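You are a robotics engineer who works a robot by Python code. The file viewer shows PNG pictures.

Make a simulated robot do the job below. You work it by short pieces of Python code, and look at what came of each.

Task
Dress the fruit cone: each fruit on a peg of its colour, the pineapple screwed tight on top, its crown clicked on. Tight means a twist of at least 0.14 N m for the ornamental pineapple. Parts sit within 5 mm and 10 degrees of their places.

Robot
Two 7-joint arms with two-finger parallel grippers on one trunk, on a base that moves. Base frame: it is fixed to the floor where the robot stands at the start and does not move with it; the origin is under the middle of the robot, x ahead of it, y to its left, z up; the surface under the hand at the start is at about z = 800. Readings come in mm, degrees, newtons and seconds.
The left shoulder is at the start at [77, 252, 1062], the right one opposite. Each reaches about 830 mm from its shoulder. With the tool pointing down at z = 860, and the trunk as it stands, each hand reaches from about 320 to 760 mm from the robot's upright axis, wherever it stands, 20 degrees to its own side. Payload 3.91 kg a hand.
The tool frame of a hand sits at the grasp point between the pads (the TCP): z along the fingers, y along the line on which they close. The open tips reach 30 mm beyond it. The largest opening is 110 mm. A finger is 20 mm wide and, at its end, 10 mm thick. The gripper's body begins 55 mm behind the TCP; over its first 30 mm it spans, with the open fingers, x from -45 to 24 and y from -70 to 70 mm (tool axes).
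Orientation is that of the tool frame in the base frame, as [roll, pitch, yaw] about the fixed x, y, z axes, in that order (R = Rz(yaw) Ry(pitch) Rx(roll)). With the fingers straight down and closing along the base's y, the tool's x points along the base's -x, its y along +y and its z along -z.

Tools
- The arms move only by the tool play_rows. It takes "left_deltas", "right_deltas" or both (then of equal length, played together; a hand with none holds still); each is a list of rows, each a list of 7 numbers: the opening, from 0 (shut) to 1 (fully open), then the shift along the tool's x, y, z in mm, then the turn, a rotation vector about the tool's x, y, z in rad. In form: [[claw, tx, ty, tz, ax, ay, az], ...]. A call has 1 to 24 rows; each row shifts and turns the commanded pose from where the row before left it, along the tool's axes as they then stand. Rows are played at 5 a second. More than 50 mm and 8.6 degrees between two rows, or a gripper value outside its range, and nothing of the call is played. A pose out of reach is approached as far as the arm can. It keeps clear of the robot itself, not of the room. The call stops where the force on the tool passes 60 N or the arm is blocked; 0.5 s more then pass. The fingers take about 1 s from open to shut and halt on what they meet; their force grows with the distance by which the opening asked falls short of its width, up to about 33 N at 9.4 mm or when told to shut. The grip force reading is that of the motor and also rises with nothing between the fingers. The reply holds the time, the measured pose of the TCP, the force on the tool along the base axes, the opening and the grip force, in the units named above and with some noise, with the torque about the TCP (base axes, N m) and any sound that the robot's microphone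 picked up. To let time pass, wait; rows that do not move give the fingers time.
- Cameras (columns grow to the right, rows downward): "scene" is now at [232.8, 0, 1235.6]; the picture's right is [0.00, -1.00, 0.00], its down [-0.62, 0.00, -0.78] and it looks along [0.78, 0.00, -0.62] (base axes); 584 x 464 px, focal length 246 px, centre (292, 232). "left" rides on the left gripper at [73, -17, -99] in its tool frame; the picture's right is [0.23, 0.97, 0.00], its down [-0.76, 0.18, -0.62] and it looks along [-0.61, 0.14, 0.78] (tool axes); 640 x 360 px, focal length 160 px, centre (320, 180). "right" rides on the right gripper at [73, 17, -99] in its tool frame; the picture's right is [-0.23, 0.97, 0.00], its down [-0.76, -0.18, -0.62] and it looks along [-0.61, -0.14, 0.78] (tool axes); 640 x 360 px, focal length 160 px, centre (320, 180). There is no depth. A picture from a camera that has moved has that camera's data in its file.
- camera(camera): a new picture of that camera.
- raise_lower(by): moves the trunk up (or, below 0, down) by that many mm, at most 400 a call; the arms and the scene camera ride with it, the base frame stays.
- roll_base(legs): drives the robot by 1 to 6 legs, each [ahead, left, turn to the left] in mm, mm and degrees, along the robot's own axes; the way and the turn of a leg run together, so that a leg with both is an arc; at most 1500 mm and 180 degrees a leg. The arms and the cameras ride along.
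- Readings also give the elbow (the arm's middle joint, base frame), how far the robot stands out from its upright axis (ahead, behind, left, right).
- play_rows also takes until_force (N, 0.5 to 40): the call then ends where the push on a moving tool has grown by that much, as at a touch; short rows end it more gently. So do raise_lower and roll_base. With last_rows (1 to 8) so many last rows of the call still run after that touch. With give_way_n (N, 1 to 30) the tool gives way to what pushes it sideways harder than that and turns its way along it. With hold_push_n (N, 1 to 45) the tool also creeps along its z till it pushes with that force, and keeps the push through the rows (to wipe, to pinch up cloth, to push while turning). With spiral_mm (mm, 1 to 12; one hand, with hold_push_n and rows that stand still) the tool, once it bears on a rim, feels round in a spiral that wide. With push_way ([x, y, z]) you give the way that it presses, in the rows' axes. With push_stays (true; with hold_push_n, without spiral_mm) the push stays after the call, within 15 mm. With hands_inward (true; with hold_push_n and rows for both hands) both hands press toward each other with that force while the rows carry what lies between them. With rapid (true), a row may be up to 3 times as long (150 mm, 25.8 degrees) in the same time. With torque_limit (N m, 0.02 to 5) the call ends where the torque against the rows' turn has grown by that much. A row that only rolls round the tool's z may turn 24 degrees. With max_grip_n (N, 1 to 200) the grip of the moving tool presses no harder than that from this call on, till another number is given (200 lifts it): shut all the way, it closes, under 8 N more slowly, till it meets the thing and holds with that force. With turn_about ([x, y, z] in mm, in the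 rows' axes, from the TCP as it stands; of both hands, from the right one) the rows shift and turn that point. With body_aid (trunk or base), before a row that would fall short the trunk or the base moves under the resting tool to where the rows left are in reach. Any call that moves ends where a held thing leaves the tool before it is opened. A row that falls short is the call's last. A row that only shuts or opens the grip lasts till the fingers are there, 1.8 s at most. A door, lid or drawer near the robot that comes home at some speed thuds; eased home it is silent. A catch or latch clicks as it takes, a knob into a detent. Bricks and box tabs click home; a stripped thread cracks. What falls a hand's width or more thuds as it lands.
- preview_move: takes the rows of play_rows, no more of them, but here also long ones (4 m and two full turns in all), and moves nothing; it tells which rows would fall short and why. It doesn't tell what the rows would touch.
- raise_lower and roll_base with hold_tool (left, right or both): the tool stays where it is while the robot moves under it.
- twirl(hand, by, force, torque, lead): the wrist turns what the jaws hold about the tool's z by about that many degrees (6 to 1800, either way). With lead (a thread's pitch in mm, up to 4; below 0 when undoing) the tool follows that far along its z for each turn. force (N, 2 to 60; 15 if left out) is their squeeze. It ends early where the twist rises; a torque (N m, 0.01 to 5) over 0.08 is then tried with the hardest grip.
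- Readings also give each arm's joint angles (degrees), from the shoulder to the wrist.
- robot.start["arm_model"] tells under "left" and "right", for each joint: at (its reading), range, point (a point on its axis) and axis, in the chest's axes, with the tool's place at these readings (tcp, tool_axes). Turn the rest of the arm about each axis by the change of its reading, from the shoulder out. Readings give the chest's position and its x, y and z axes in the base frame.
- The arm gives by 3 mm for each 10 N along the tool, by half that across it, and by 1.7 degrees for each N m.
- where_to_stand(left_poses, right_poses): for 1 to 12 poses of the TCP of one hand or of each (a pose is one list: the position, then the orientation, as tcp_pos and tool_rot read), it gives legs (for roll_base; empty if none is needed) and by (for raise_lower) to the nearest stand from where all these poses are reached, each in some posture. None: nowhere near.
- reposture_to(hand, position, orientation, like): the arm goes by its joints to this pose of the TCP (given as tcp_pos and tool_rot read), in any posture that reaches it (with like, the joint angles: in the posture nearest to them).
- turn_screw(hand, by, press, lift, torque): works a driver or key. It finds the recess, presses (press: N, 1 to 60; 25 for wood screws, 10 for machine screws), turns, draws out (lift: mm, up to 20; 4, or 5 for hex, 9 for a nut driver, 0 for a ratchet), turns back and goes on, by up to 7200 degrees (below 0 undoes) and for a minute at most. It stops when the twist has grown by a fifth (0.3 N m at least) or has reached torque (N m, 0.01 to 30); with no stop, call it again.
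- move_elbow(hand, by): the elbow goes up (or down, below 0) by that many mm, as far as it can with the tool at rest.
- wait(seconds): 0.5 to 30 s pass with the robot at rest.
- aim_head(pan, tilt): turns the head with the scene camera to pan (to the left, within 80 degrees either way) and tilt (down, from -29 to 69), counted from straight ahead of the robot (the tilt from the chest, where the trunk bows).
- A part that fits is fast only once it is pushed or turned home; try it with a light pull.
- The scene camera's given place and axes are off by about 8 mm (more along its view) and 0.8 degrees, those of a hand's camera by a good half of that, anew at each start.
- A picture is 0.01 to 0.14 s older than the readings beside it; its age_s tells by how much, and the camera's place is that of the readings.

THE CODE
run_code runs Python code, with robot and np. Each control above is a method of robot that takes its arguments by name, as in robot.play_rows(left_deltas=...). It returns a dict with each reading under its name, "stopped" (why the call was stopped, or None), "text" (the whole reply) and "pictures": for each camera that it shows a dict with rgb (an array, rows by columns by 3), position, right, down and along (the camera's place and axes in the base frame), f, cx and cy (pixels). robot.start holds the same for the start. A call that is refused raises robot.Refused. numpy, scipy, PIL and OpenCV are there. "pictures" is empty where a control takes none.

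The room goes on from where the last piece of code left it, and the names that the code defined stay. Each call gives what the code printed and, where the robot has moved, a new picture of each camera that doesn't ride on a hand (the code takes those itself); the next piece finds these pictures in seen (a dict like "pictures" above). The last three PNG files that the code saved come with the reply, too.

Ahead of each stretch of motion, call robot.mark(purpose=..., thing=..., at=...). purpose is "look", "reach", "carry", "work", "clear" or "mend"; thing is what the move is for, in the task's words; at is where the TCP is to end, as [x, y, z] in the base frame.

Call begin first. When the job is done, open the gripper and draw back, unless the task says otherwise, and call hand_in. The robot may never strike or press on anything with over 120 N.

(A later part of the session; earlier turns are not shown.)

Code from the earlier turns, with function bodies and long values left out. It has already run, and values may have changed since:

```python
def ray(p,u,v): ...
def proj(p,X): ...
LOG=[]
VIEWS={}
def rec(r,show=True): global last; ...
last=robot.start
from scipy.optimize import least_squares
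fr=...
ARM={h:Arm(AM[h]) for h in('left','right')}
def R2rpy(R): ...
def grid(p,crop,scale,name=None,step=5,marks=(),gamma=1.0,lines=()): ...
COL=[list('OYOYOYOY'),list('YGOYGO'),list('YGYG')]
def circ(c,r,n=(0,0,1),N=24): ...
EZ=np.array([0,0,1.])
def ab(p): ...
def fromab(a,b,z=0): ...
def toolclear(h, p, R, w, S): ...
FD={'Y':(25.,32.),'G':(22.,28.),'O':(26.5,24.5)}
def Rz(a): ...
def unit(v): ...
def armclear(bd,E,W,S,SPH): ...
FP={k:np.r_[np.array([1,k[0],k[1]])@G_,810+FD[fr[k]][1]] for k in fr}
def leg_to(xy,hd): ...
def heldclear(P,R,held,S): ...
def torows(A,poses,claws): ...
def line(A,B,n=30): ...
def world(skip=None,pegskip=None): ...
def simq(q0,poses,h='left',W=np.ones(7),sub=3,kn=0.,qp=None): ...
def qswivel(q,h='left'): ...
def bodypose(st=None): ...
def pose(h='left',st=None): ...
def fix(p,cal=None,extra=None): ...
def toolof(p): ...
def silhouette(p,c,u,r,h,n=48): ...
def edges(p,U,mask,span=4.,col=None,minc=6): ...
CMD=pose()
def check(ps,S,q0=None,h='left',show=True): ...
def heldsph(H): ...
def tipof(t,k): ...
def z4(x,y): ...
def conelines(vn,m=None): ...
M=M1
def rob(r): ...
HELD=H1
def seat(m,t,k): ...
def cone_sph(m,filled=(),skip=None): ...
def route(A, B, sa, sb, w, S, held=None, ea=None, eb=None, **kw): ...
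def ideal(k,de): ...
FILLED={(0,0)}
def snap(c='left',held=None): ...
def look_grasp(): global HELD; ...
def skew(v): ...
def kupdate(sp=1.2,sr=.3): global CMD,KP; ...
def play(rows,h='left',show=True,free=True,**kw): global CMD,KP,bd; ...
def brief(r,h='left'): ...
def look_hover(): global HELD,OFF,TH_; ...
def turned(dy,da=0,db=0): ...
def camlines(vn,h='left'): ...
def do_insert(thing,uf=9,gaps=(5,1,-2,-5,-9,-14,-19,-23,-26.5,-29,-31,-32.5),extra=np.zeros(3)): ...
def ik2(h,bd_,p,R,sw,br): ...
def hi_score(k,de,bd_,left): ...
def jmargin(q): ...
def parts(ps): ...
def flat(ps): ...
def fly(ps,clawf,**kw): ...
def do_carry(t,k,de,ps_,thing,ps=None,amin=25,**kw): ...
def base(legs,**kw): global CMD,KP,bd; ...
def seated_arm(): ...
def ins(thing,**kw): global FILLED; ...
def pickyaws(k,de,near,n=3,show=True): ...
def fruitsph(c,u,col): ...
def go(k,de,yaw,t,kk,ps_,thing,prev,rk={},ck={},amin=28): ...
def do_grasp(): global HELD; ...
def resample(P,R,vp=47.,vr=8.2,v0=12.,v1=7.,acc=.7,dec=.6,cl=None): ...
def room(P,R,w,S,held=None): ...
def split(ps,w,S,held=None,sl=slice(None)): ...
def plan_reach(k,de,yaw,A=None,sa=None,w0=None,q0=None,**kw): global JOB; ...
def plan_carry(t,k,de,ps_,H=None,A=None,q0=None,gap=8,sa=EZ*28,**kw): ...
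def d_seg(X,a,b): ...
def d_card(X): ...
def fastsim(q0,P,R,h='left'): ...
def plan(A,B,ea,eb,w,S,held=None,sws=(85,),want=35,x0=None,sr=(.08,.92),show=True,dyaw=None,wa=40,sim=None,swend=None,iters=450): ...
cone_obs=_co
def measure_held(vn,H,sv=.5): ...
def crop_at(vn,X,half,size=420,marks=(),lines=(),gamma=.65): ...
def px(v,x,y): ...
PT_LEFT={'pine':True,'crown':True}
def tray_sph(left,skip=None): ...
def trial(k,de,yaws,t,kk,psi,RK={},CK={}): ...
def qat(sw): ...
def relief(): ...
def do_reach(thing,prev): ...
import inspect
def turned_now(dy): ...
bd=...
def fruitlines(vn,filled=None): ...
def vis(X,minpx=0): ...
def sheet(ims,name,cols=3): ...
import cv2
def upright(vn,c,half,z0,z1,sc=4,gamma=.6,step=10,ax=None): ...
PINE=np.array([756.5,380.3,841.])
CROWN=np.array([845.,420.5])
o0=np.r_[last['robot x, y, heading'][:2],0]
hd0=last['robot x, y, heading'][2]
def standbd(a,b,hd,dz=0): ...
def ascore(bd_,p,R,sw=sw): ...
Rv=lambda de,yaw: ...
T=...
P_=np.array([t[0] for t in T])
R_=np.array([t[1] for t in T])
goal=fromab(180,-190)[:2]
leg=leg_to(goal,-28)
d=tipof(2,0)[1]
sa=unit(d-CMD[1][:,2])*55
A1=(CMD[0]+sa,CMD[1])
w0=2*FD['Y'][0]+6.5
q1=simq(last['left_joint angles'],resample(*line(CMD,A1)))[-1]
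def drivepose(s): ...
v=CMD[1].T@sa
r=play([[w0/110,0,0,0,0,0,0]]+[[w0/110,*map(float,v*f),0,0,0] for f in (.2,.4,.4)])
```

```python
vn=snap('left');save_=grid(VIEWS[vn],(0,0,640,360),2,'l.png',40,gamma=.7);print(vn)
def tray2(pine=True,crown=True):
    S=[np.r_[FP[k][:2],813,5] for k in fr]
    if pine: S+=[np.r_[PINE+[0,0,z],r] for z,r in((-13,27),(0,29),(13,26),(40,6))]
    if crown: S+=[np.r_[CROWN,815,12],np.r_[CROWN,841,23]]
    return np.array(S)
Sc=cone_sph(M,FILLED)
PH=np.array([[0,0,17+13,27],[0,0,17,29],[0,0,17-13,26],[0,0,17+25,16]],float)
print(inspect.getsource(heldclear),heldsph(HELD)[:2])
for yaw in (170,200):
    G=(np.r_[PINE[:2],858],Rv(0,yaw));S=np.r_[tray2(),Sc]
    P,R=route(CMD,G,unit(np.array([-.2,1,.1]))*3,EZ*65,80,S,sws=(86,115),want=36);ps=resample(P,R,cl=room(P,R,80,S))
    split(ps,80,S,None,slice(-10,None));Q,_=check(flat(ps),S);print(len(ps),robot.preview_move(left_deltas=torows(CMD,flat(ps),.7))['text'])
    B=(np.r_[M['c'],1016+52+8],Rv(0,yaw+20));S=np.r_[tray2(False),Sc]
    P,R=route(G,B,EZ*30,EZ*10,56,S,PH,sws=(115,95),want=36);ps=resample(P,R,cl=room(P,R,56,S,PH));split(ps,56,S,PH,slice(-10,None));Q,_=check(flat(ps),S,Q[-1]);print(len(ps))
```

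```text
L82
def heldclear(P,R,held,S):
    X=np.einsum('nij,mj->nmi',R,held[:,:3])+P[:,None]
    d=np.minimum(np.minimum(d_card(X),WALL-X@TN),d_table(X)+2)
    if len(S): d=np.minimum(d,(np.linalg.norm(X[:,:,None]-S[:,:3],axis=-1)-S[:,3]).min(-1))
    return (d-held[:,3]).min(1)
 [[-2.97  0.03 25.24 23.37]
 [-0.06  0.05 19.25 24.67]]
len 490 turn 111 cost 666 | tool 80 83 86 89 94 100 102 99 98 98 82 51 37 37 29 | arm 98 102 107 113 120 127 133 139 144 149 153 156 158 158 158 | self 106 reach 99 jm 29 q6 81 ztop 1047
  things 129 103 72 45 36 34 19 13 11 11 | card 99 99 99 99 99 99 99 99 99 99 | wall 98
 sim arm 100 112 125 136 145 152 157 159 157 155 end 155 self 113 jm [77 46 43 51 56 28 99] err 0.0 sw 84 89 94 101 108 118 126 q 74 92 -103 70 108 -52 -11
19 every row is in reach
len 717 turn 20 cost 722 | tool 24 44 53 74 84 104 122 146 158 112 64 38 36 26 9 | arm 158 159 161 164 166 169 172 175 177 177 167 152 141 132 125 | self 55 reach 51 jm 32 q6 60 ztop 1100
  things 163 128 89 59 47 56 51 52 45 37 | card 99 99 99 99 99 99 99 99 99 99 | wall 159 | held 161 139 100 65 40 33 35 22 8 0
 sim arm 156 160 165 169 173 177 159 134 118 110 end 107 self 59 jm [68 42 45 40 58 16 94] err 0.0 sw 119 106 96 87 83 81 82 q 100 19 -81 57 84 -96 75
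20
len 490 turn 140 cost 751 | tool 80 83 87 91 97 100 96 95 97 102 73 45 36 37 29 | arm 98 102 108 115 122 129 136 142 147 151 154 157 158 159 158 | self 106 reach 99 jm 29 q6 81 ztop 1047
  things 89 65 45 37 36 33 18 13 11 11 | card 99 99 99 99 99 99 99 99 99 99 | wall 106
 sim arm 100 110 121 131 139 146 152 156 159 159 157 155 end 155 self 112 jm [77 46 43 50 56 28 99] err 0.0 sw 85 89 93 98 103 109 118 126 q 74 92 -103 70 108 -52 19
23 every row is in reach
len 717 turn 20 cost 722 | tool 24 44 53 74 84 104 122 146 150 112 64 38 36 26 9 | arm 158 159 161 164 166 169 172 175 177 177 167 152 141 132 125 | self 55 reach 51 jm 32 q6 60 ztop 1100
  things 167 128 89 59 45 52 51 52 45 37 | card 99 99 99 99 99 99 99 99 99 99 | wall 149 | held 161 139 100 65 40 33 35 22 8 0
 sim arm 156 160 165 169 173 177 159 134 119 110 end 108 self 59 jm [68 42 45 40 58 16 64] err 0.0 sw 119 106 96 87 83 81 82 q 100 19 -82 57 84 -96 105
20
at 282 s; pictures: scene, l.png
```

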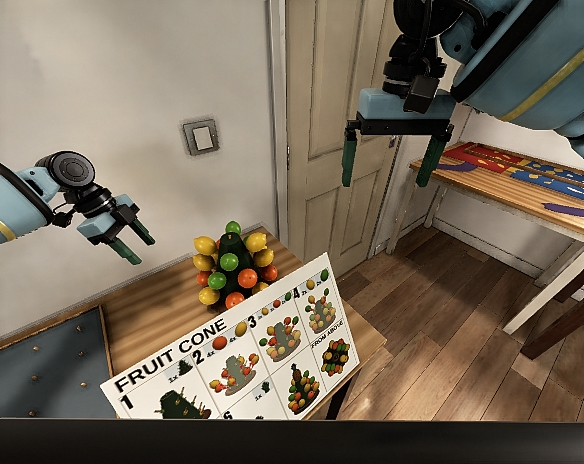

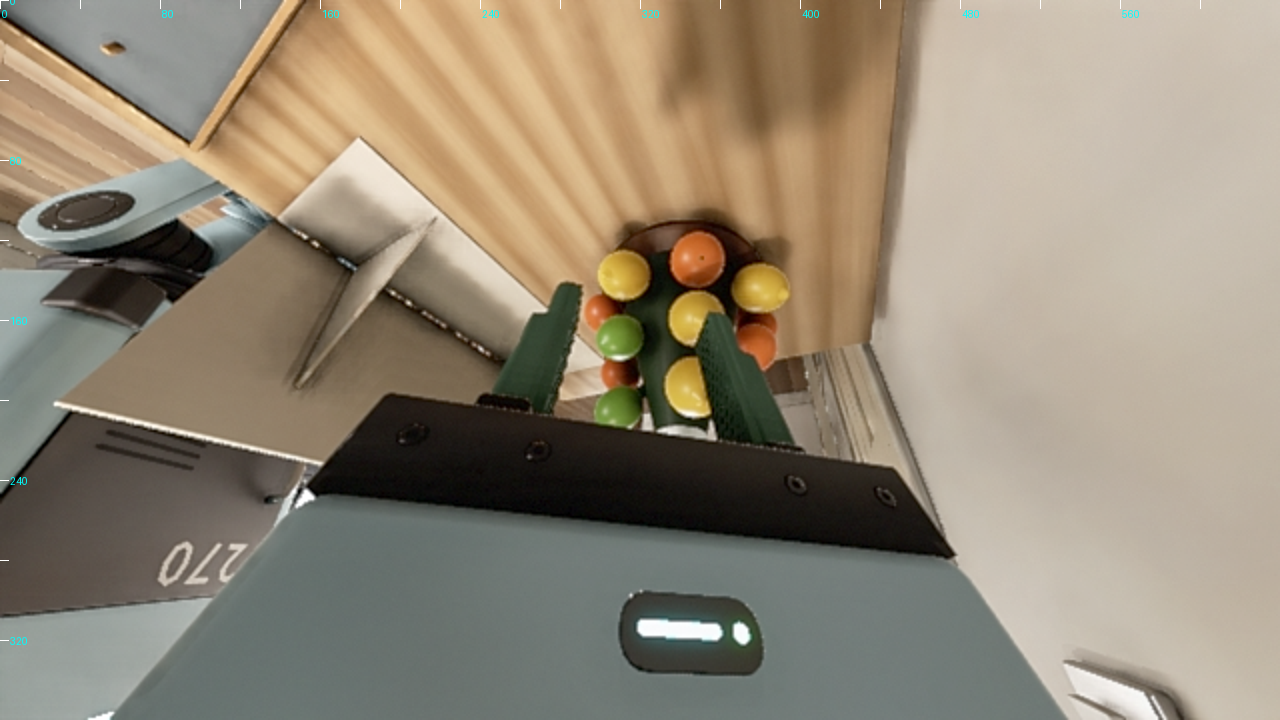

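```python
G=(np.r_[PINE[:2],858],Rv(0,170));S=np.r_[tray2(),Sc]
P,R=route(CMD,G,unit(np.array([-.2,1,.1]))*3,EZ*65,80,S,sws=(86,115),want=36);ps=resample(P,R,cl=room(P,R,80,S))
A0=CMD[0].copy();robot.mark(purpose='reach',thing='pineapple',at=G[0].round().tolist())
ok=fly(ps,lambda p:(w0+(80-w0)*np.clip(np.linalg.norm(p-A0)/150,0,1))/110);print(ok)
vn=snap('left');print(vn);grid(VIEWS[vn],(200,70,460,250),4,'l.png',20,gamma=.7,marks=[proj(fix(VIEWS[vn]),np.r_[PINE[:2],z]) for z in (876,887)],lines=[(proj(fix(VIEWS[vn]),circ(PINE,28,EZ,48)),'cyan')]);
```

```text
len 490 turn 111 cost 666 | tool 80 83 86 89 94 100 102 99 98 98 82 51 37 37 29 | arm 98 102 107 113 120 127 133 139 144 149 153 156 158 158 158 | self 106 reach 99 jm 29 q6 81 ztop 1047
t 286.5 p [756.6 380.2 858.7] e 0.1 -0.1 0.7 | 0.1 0.13 0.1 F [0.1, -0.1, -0.8] open 79.4 sw 126 q 71 92 -100 70 108 -52 -10 |  
True
L83
at 287 s; pictures: scene, l.png
```

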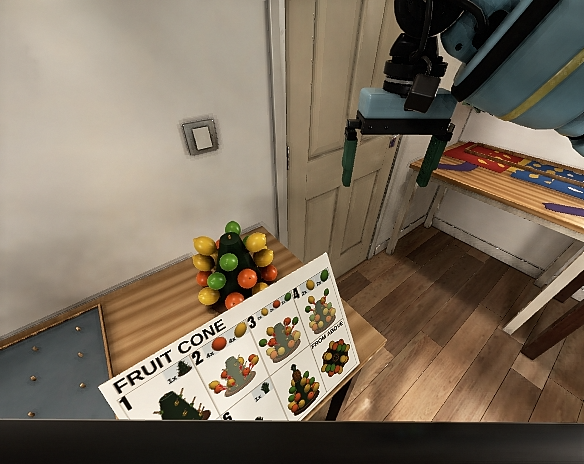

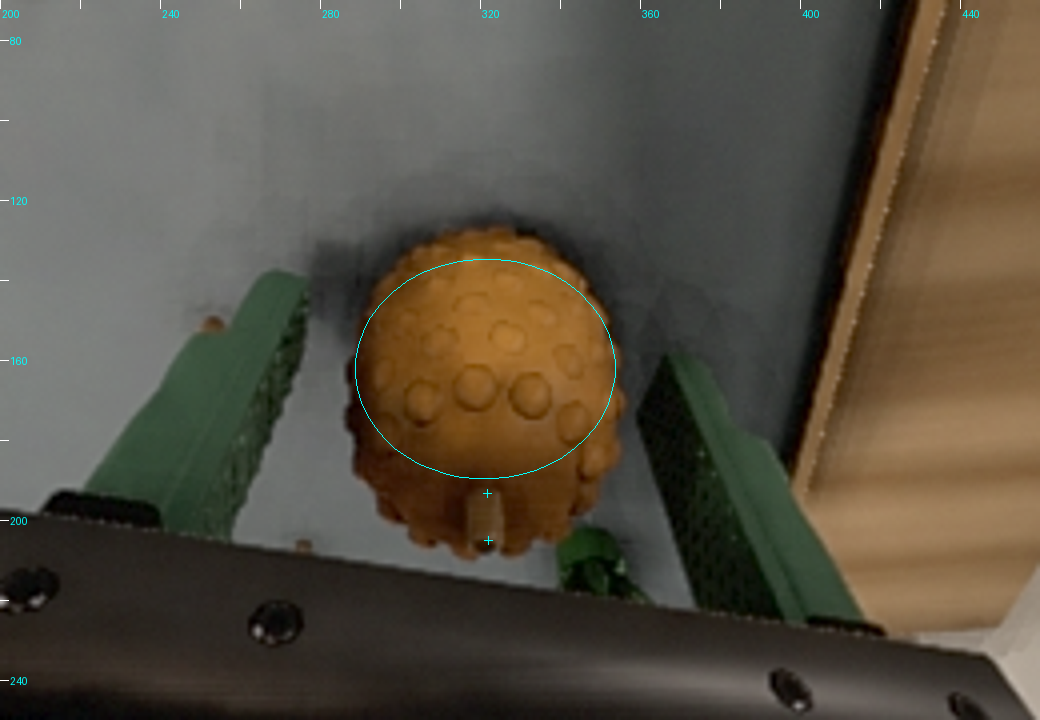

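```python
def pinlines(vn,c,z0,z1,r,col='cyan'):
    q=fix(VIEWS[vn]);return [(proj(q,circ(np.r_[c[:2],z],r,EZ,24)),col) for z in (z0,z1)]
sheet([crop_at('L83',np.r_[PINE[:2],881],16,560,lines=pinlines('L83',PINE,876,887,2.8),gamma=.5),crop_at('L83',np.r_[CROWN,812],16,560,lines=pinlines('L83',CROWN,806,821,10),gamma=.45),
upright('L83',PINE,14,868,896,20,.5,5),upright('L75',PINE,14,868,896,20,.6,5)],'a.png',2)
```

```text
at 287 s; pictures: a.png
```

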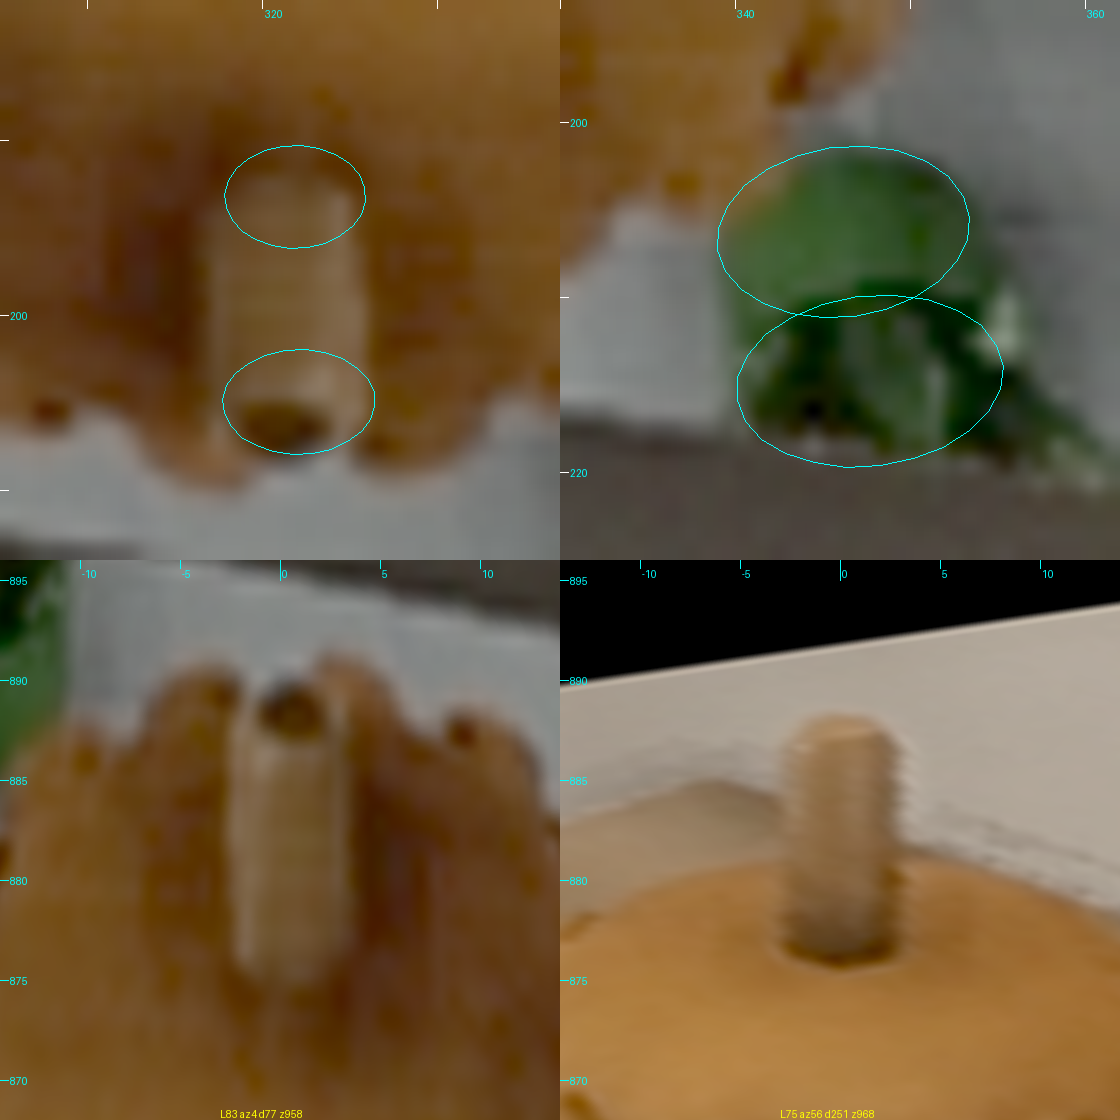

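```python
r=play([[0,0,0,0,0,0,0]]);print(r['left_opening'],r['left_grip_force'],r['left_contact_force'])
vn=snap('left');print(vn);t,R=toolof(VIEWS[vn]);print(t,R2rpy(R))
sheet([upright('L83',PINE,14,868,896,20,.5,5),upright(vn,PINE,14,868,896,20,.5,5),upright('L83',PINE,40,760,900,4,.5),upright(vn,PINE,40,760,900,4,.5)],'a.png',2)
```

```text
t 287.6 p [756.6 379.6 858.9] e 0.2 -0.8 0.3 | 0.02 0.11 0.04 F [0.5, -0.6, -0.1] open 54.9 sw 126 q 71 92 -100 70 108 -52 -10 |  {'left_mean force': [-0.15, -0.02, 0.13]}
54.9 32.6 [0.5, -0.6, -0.1]
L84
[756.3  379.66 858.92] [179.95  -0.16 170.06]
at 288 s; pictures: scene, a.png
```

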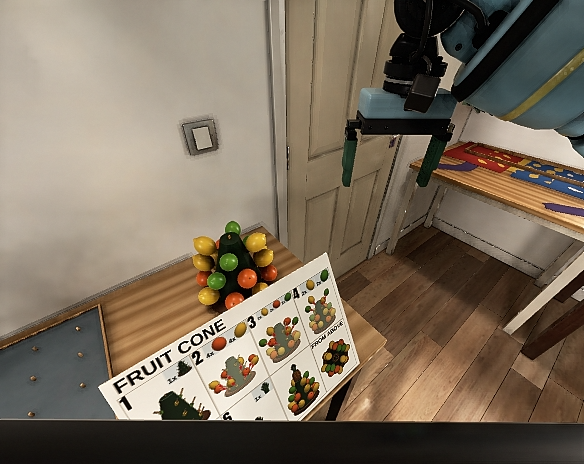

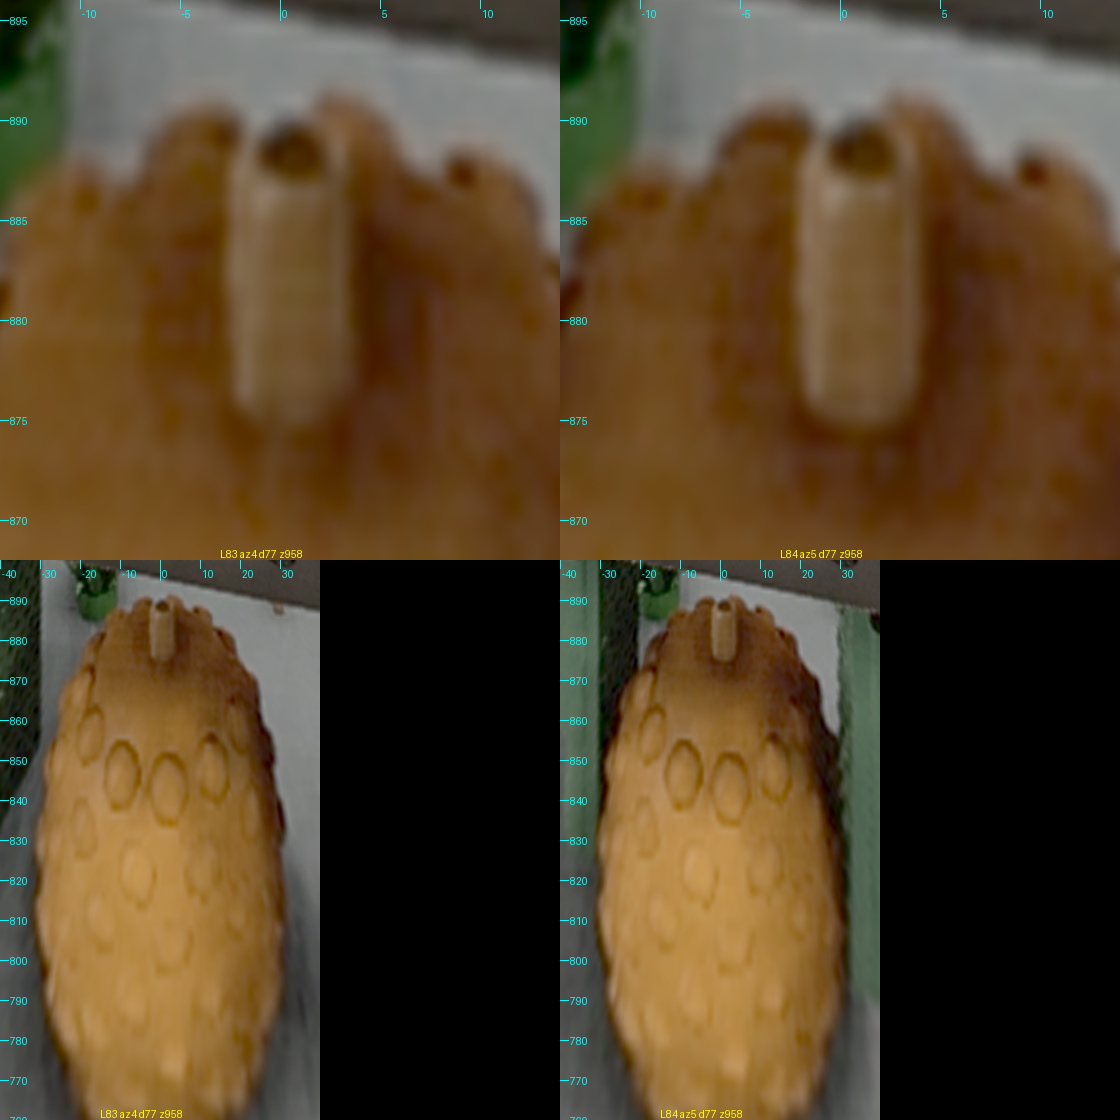

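```python
PC=np.array([-1.0,-.2,0]);PB=52.9;PT_LEFT['pine']=False
Rb=Rv(0,270);B=(np.r_[M['c'],1015.7+PB+8]-Rb@PC,Rb);S=np.r_[tray2(False),Sc]
P,R=route(CMD,B,EZ*30,EZ*10,56,S,PH,sws=(115,95),want=36);ps=resample(P,R,cl=room(P,R,56,S,PH));split(ps,56,S,PH,slice(-10,None));Q,_=check(flat(ps),S);print(len(ps))
print(robot.preview_move(left_deltas=torows(CMD,flat(ps),0))['text'])
f_=flat(ps)[1::2]+[B];rows=torows(CMD,f_,0)+[[0,0,0,15,0,0,0]]+[[0,0,0,0,0,0,np.radians(40)]]*8;print(len(rows),robot.preview_move(left_deltas=rows)['text'])
for y in range(0,360,45): print(y,toolclear('left',np.r_[M['c'],1004.7+PB][None],Rv(0,y)[None],66,Sc).round()[0],end=' ')
```

```text
len 718 turn 99 cost 824 | tool 24 45 54 74 84 104 123 139 141 109 61 36 38 26 9 | arm 158 159 161 164 166 169 171 174 176 175 165 151 140 132 125 | self 55 reach 52 jm 18 q6 61 ztop 1101
  things 165 129 92 59 45 52 60 55 45 38 | card 99 99 99 99 99 99 99 99 99 99 | wall 140 | held 162 137 98 64 40 34 34 22 9 0
 sim arm 156 160 165 169 172 176 156 130 114 106 end 104 self 59 jm [69 42 48 40 58 14 16] err 0.0 sw 120 107 96 86 80 78 79 q 99 19 -78 58 82 -97 155
20
every row is in reach
20 every row is in reach
0 [ 24. 184. 126. 220.] 45 [ 24. 169. 153. 220.] 90 [ 24. 175. 170. 220.] 135 [ 24. 174. 158. 220.] 180 [ 24. 156. 176. 220.] 225 [ 24. 180. 161. 220.] 270 [ 24. 178. 167. 220.] 315 [ 24. 166. 147. 220.]
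at 288 s; pictures: scene
```

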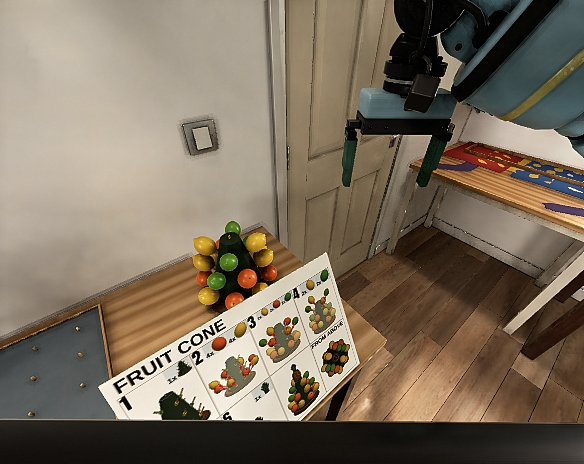

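```python
Qs,_=check([(np.r_[M['c'],1065.],Rv(0,270-a)) for a in range(0,321,20)],Sc,Q[-1])
robot.mark(purpose='carry',thing='pineapple',at=[821,-284,1068])
ok=fly(ps,lambda p:0);print(ok,last['left_contact_force'])
vn=snap('left');vs=snap('scene');print(vn,vs)
grid(VIEWS[vn],(200,50,440,230),4.5,'l.png',20,gamma=.7,lines=conelines(vn)+fruitlines(vn,[(2,0),(2,1),(2,2),(2,3),(1,3),(1,4)]));
sheet([upright(vs,np.r_[M['c'],0],60,970,1110,5,.7)],'a.png',1)
```

```text
sim arm 101 102 104 105 106 107 107 108 109 end 109 self 59 jm [69 42 61 55 77 18  7] err 0.0 sw 79 81 82 84 85 85 q 101 20 -85 58 87 -93 -164
t 292.1 p [ 822.2 -286.4 1077.4] e 1.1 -1.0 0.8 | -0.2 -0.14 -0.0 F [-0.2, 0.7, -0.1] open 54.9 sw 79 q 99 19 -79 57 82 -97 155 |  
True [-0.2, 0.7, -0.1]
L85 S86
at 292 s; pictures: scene, l.png, a.png
```

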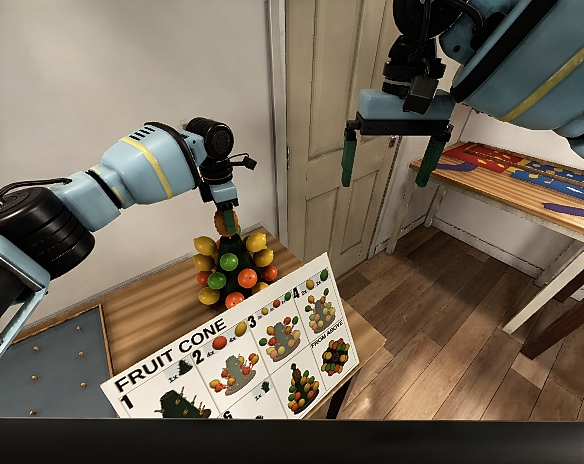

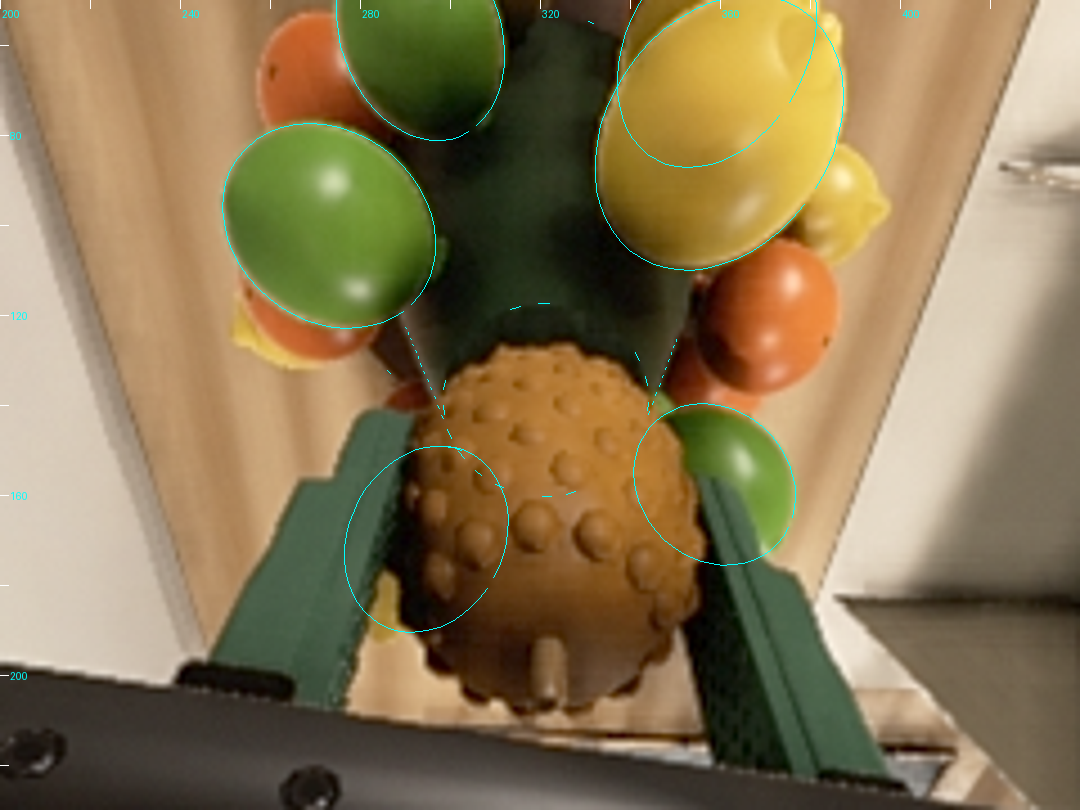

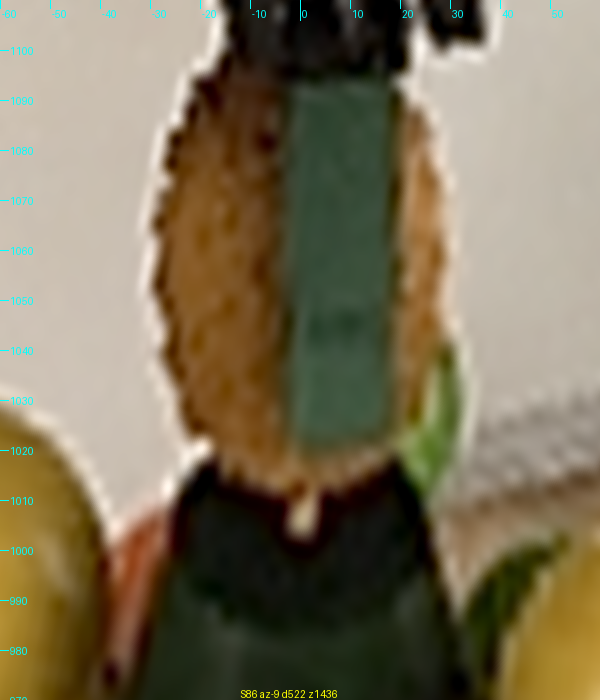

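```python
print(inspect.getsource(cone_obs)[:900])
def fruit_obs(vn,pegs,block=()):
    p=VIEWS[vn];q=fix(p);out=[]
    H,W=p['rgb'].shape[:2];mask=np.zeros((H,W),np.uint8);mask[200:]=1
    for poly in block: cv2.fillPoly(mask,[np.array(poly,np.int32)],1)
    for t,k in pegs:
        c,u=seat(M,t,k);U=silhouette(q,c,u,*FD[COL[t][k]],n=72);E=edges(p,U,mask,2.,None,10);out.append((t,k,E))
    return out
def sil_res(q,c,u,r,h,E):
    T=np.eye(3)+(r/h-1)*np.outer(u,u);o=T@(q['position']-c);D=np.array([T@ray(q,*e)[1] for e in E]);D/=np.linalg.norm(D,axis=1)[:,None]
    return np.linalg.norm(np.cross(o,D),axis=1)-r
def fruitshift(vn,pegs,block=()):
    q=fix(VIEWS[vn]);res={}
    for t,k,E in fruit_obs(vn,pegs,block):
        if len(E)<20: continue
        c,u=seat(M,t,k);s=least_squares(lambda e:np.r_[rob(sil_res(q,c+e,u,*FD[COL[t][k]],E)/.3),e/3],np.zeros(3)).x;res[t,k]=s;print(' ',vn,(t,k),len(E),'fruit offset',s.round(2),'along',(s@u).round(2))
    return res
fruitshift('L85',[(2,2),(2,3),(1,4)]);print(toolof(VIEWS['L85'])[0],pose()[0],CMD[0])
def pintool(vn,u,v,z=-28.8):
    t,R=toolof(VIEWS[vn]);o,d=ray(fix(VIEWS[vn]),u,v);o=R.T@(o-t);d=R.T@d;return o+d*(z-o[2])/d[2]
sheet([grid(VIEWS[v],(305,185,337,217),16,None,5,gamma=.6) for v in ('L84','L85')],'a.png',2)
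```

```text
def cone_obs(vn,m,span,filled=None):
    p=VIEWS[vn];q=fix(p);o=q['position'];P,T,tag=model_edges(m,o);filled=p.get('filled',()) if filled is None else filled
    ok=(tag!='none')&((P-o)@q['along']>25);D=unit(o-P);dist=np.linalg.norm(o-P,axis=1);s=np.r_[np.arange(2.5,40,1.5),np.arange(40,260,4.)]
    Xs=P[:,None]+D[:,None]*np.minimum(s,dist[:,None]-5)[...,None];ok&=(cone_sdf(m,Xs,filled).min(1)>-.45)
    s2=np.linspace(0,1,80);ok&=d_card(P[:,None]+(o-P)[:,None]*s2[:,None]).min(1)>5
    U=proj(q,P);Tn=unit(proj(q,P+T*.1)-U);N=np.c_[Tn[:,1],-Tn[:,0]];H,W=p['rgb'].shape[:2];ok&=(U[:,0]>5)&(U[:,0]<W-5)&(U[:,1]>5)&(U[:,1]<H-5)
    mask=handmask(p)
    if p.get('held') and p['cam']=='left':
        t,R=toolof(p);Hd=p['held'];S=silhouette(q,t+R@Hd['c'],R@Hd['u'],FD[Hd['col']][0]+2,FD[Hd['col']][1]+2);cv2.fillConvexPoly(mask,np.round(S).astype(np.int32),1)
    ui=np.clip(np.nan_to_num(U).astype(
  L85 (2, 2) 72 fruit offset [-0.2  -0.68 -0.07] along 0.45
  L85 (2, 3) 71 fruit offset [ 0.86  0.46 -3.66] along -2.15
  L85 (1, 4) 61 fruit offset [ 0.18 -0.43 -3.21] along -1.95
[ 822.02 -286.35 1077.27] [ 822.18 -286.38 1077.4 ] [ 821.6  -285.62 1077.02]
at 292 s; pictures: a.png
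```

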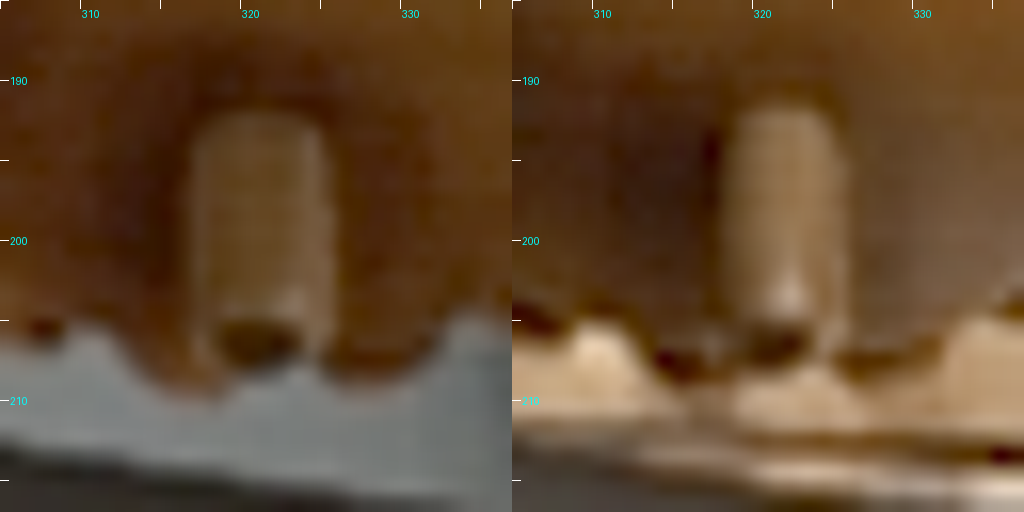

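```python
tg=np.r_[M['c'],0]-Rb@PC-np.array([.3,-.4,0])
poses=[(tg+EZ*z,Rb) for z in (1074,1071.5,1069,1067,1065,1063,1061,1059,1057)]
robot.mark(purpose='work',thing='pineapple',at=[821,-284,1058])
r=play(torows(CMD,poses,0),until_force=5);print(r['text'][:900]);print('bottom z',pose()[0][2]-PB,'axis',(pose()[0]+pose()[1]@PC)[:2]-M['c'])
```

```text
t 294.1 p [ 821.3 -285.9 1061.6] e 0.0 0.0 0.0 | -0.27 -0.03 -0.02 F [2.1, -3.4, -1.8] open 54.9 sw 81 q 98 19 -81 57 83 -95 155 | stopped in row 8 (left hand): the force on the tool changed by as much as w 
time: 294.1
left_tcp_pos: [822.0, -285.7, 1061.7]
left_tool_rot: [-180.0, -0.3, -90.0]
left_contact_force: [2.1, -3.4, -1.8]
left_wrist_torque: [-0.05, 0.13, -0.03]
left_opening: 54.9
left_grip_force: 33.1
left_joint angles: [97.8, 19.2, -80.7, 57.3, 82.8, -94.7, 155.3]
left_elbow: [664.0, -19.2, 1228.1]
right_tcp_pos: [555.9, -496.5, 1270.4]
right_tool_rot: [179.9, 0.2, 152.0]
right_contact_force: [-0.6, -0.3, -0.6]
right_wrist_torque: [-0.02, 0.03, -0.02]
right_opening: 110.0
right_grip_force: 0.0
right_joint angles: [115.2, 26.7, -72.1, 85.6, -78.5, 114.6, -116.5]
right_elbow: [312.6, -635.7, 1329.6]
left joints allow a turn about the tool's z of: [320.0, -20.0]
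trunk travel left (down, up): [-497.0, 17.0]
robot x, y, heading: [209.4, -155.7, -27.7]
stands out: [678.0, 280.0, 407.0, 452.0]
chest position: [206.9, -153.9, 1248.4]
chest axes: [[0.8669, -0.4574, -0.198], [0.4667, 0.8844,
bottom z 1008.7193575417824 axis [ 0.24 -0.51]
at 294 s; pictures: scene
```

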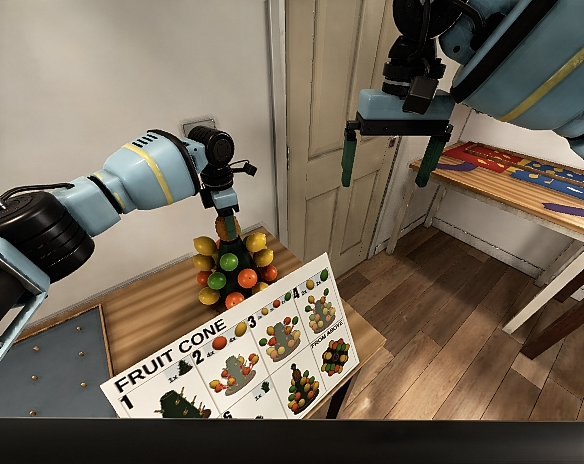

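```python
def screw(rows_deg,first=(0,0,0),about=(-1.2,.1,0),push=4,tl=.12):
    rows=[[0,*(map(float,first) if i==0 else (0,0,0)),0,0,float(np.radians(a))] for i,a in enumerate(rows_deg)]
    kw=dict(hold_push_n=push) if push else {}
    r=rec(robot.play_rows(left_deltas=rows,torque_limit=tl,turn_about=list(map(float,about)),**kw),False);rep(r);return r
def rep(r):
    global CMD,bd
    bd=bodypose();CMD=pose()
    print('t',r['time'],'p',pose()[0].round(2),r['left_tcp_pos'],r['left_tool_rot'],'F',r['left_contact_force'],'T',r['left_wrist_torque'],'open',r['left_opening'],'q7',r['left_joint angles'][6],'|',r['stopped'],{k:v for k,v in r.items() if k not in LOG[0] and k not in('text','pictures','stopped')})
r=screw([8,16,22,22,22,22,22,16],first=(.4,-.25,0))
```

```text
t 296.6 p [ 820.88 -282.83 1062.14] [821.1, -281.5, 1062.3] [-179.9, -0.1, 120.2] F [-0.1, 0.1, 2.2] T [-0.03, 0.04, 0.06] open 54.9 q7 5.5 | None {"left joints allow a turn about the tool's z of": [170.0, -170.0], 'stops so far': 1}
at 297 s; pictures: scene
```

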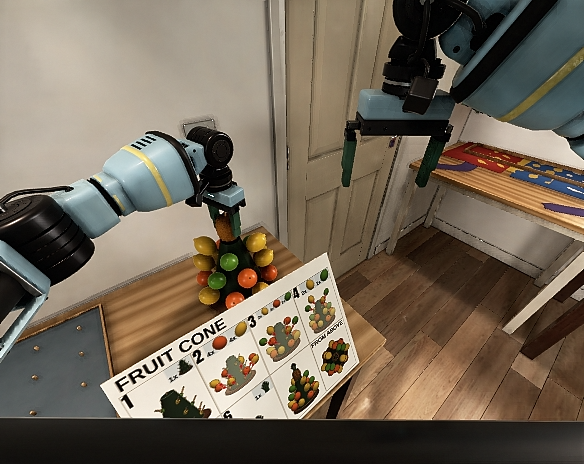

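```python
print(r['text'][900:])
rr=robot.camera(camera='left');print([k for k in rr]);
vn=snap('left');vs=snap('scene');print(vn,vs,toolof(VIEWS[vn])[0])
grid(VIEWS[vn],(200,50,440,230),4.5,'l.png',20,gamma=.6,lines=conelines(vn)+fruitlines(vn,[(2,0),(2,1),(2,2),(2,3)]));
sheet([upright(vs,np.r_[M['c'],0],60,970,1110,5,.7)],'a.png',1)
```

```text
, [0.1743, -0.092, 0.9804]]
head pan, tilt: [0.1, 38.7]
stops so far: 1
['stopped', 'text', 'taken', 'pictures']
L87 S88 [ 820.58 -282.77 1061.94]
at 297 s; pictures: l.png, a.png
```

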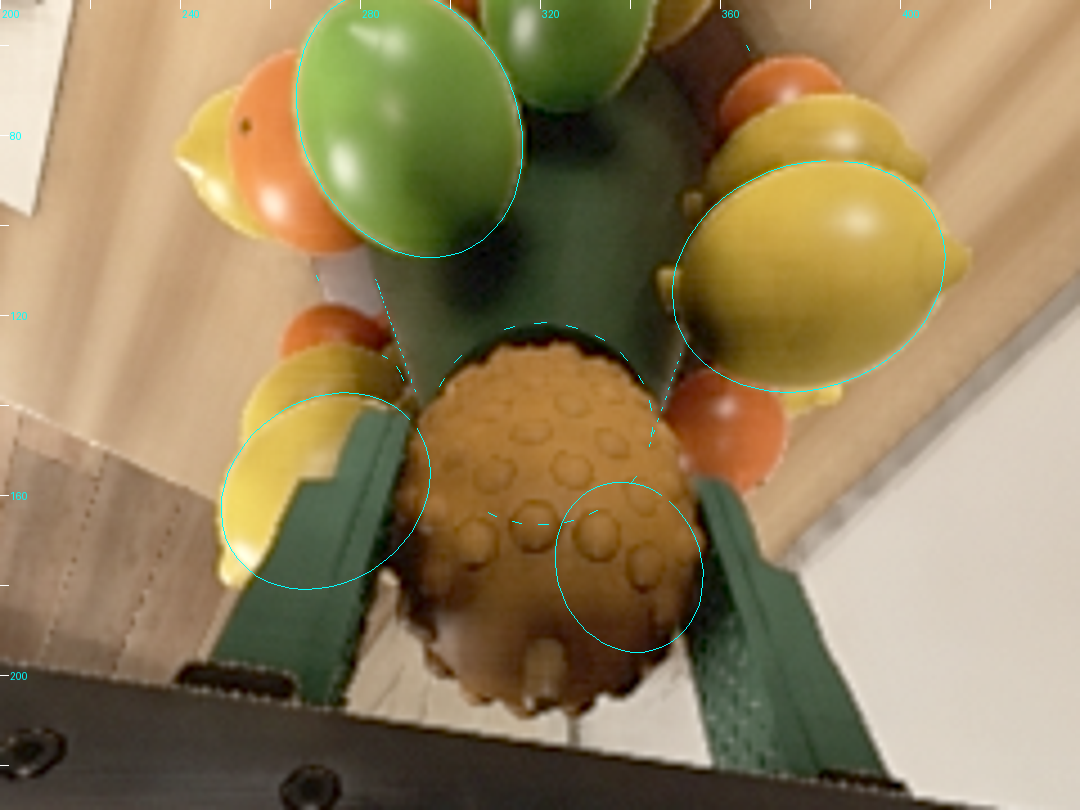

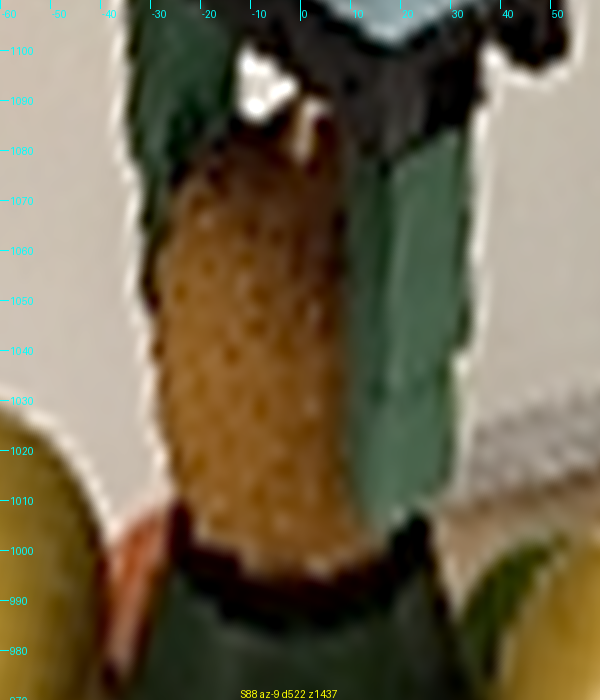

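```python
r=screw([10,18,20,20,20,20,20,18,14],push=5)
```

```text
t 299.0 p [ 822.89 -285.01 1060.98] [822.9, -285.8, 1061.1] [180.0, -0.3, -40.3] F [3.6, -3.1, 4.4] T [-0.02, -0.04, 0.04] open 54.9 q7 -155.2 | None {"left joints allow a turn about the tool's z of": [10.0, -330.0], 'stops so far': 1}
at 299 s; pictures: scene
```

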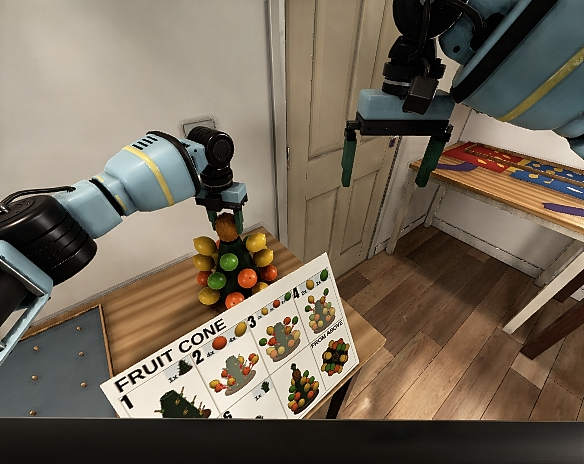

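```python
AX=np.array([821.8,-284.4]);p,R=pose();sh=R.T@np.r_[AX-p[:2],0];print(sh)
def windback(deg,sh=(0,0,0)):
    n=int(np.ceil((deg-10)/23.8));st=[10]+[(deg-10)/n]*n
    rows=[[68/110,0,0,0,0,0,0],[68/110,*map(float,sh),0,0,0]] if np.any(sh) else [[68/110,0,0,0,0,0,0]]
    rows+=[[68/110,0,0,0,0,0,-float(np.radians(a))] for a in st]+[[0,0,0,0,0,0,0]]
    r=rec(robot.play_rows(left_deltas=rows),False);rep(r);return r
r=windback(318,[sh[0]*.85,sh[1]*.5,0])
```

```text
[-1.22  0.24 -0.01]
t 304.1 p [ 821.   -284.35 1059.09] [821.7, -284.1, 1058.2] [-179.8, 0.1, -81.8] F [4.4, 0.4, 0.0] T [-0.03, 0.1, -0.02] open 53.9 q7 160.2 | None {"left joints allow a turn about the tool's z of": [330.0, -10.0], 'stops so far': 1}
at 304 s; pictures: scene
```

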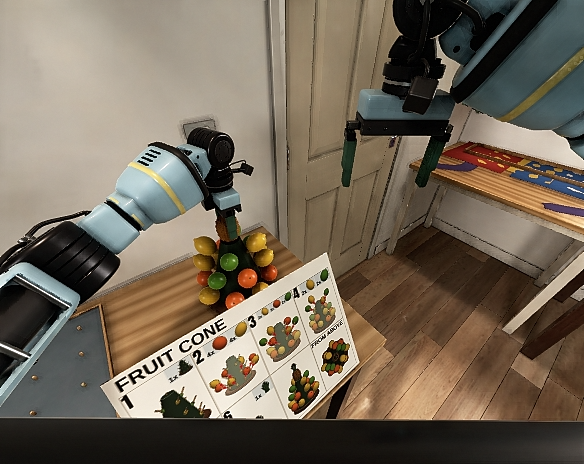

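```python
def armnow():
    q=np.array(last['left_joint angles']);_,_,Pj,_=ARM['left'].fk(q);Pj=Pj@bd[1].T+bd[0];print('q',q,'sw',round(qswivel(q,'left')),'elbow',last['left_elbow'],ab(np.array(last['left_elbow'])).round(),'clear',np.round(armclear(bd,Pj[3],Pj[5],Pj[1],Sc)))
armnow()
for s in LOG[-5:]: print(s['left_joint angles'],s['left_elbow'])
Qs,_=check([(pose()[0],Rv(0,278-a)) for a in range(0,321,20)],Sc)
vn=snap('left');grid(VIEWS[vn],(200,50,440,230),4.5,'l.png',20,gamma=.6,lines=conelines(vn)+fruitlines(vn,[(2,0),(2,1),(2,2),(2,3)]),marks=[proj(fix(VIEWS[vn]),np.r_[AX,1061+28.8])]);
```

```text
q [  87.8   15.8  -58.6   57.4   63.2 -105.1  160.2] sw 60 elbow [655.5, -32.9, 1182.8] [ 639. -150. 1183.] clear [70. 55.]
[98.7, 18.8, -79.2, 56.7, 82.3, -96.6, 155.0] [663.2, -24.6, 1237.6]
[97.8, 19.2, -80.7, 57.3, 82.8, -94.7, 155.3] [664.0, -19.2, 1228.1]
[96.9, 19.5, -78.9, 57.9, 81.3, -95.8, 5.5] [666.5, -18.0, 1223.3]
[96.7, 19.1, -78.5, 57.2, 80.6, -95.6, -155.2] [663.8, -18.8, 1222.6]
[87.8, 15.8, -58.6, 57.4, 63.2, -105.1, 160.2] [655.5, -32.9, 1182.8]
 sim arm 69 76 81 86 90 94 97 99 101 end 101 self 55 jm [73 38 68 55 83  9 11] err 0.0 sw 61 66 70 74 76 79 q 97 19 -79 57 81 -96 -157
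at 304 s; pictures: l.png
```

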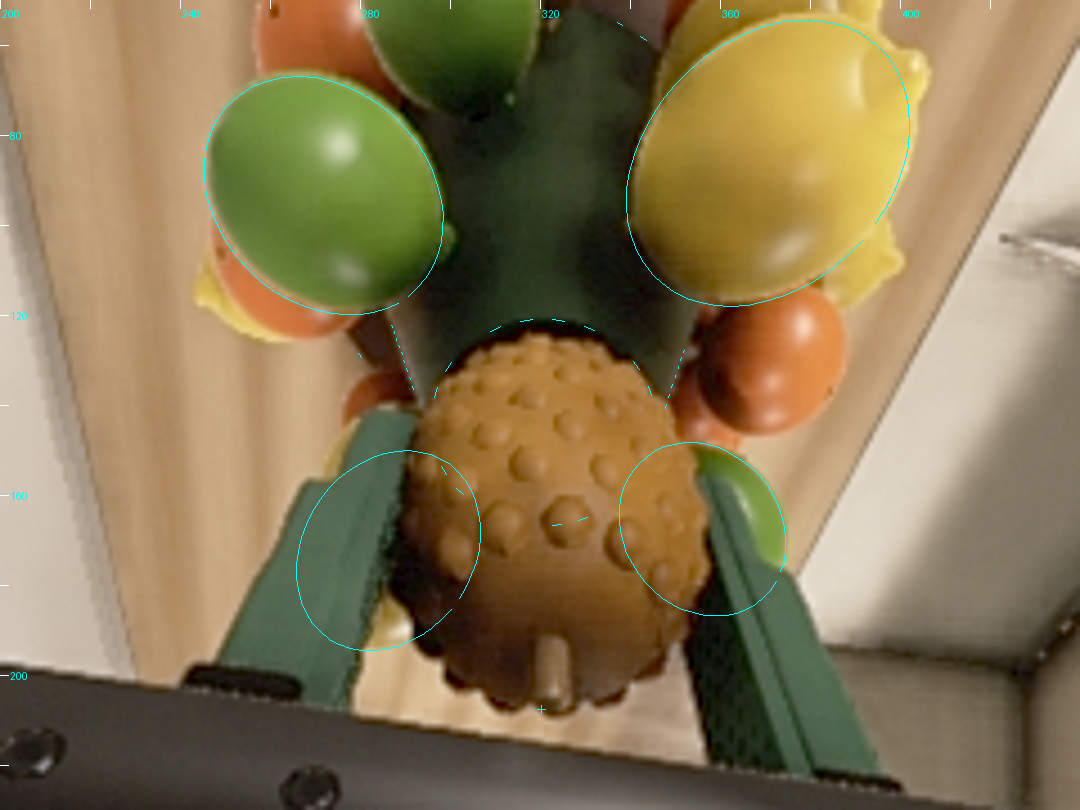

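```python
r=screw([10]+[20]*10+[12]*9,first=(0,-.6,0),about=(0,0,0),push=4,tl=.1)
```

```text
t 308.8 p [ 821.66 -284.47 1058.65] [821.4, -284.5, 1058.5] [180.0, 0.2, -40.0] F [0.6, 0.1, 3.7] T [0.01, 0.01, 0.03] open 53.9 q7 -155.7 | None {"left joints allow a turn about the tool's z of": [10.0, -340.0], 'stops so far': 1}
at 309 s; pictures: scene
```

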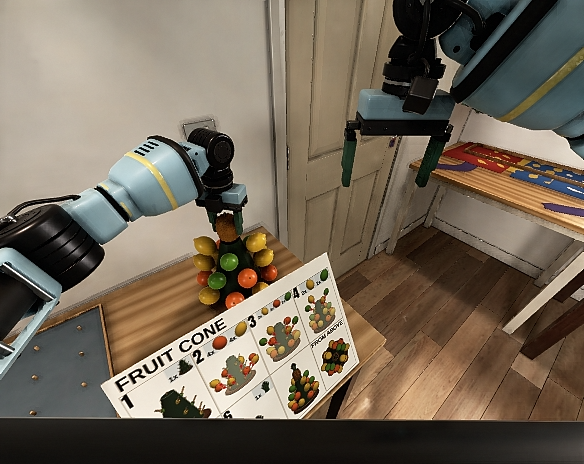

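```python
armnow();vn=snap('left');vs=snap('scene');print(vn,vs,[n for n in VIEWS][-8:])
sheet([grid(VIEWS[v],(305,185,337,217),12,None,5,gamma=.6) for v in ('L84','L85','L87','L89',vn)],'a.png',3)
sheet([grid(VIEWS[v],(280,105,360,150),8,None,10,gamma=.45,lines=conelines(v)) for v in ('L87','L89',vn)],'b.png',2)
sheet([upright(v,np.r_[M['c'],0],45,975,1105,5,.7) for v in ('S88',vs)],'c.png',2)
```

```text
q [  93.7   18.3  -72.4   57.    75.5  -98.6 -155.7] sw 73 elbow [662.3, -21.9, 1211.0] [ 648. -140. 1211.] clear [93. 58.]
L90 S91 ['L84', 'L85', 'S86', 'L87', 'S88', 'L89', 'L90', 'S91']
at 309 s; pictures: a.png, b.png, c.png
```

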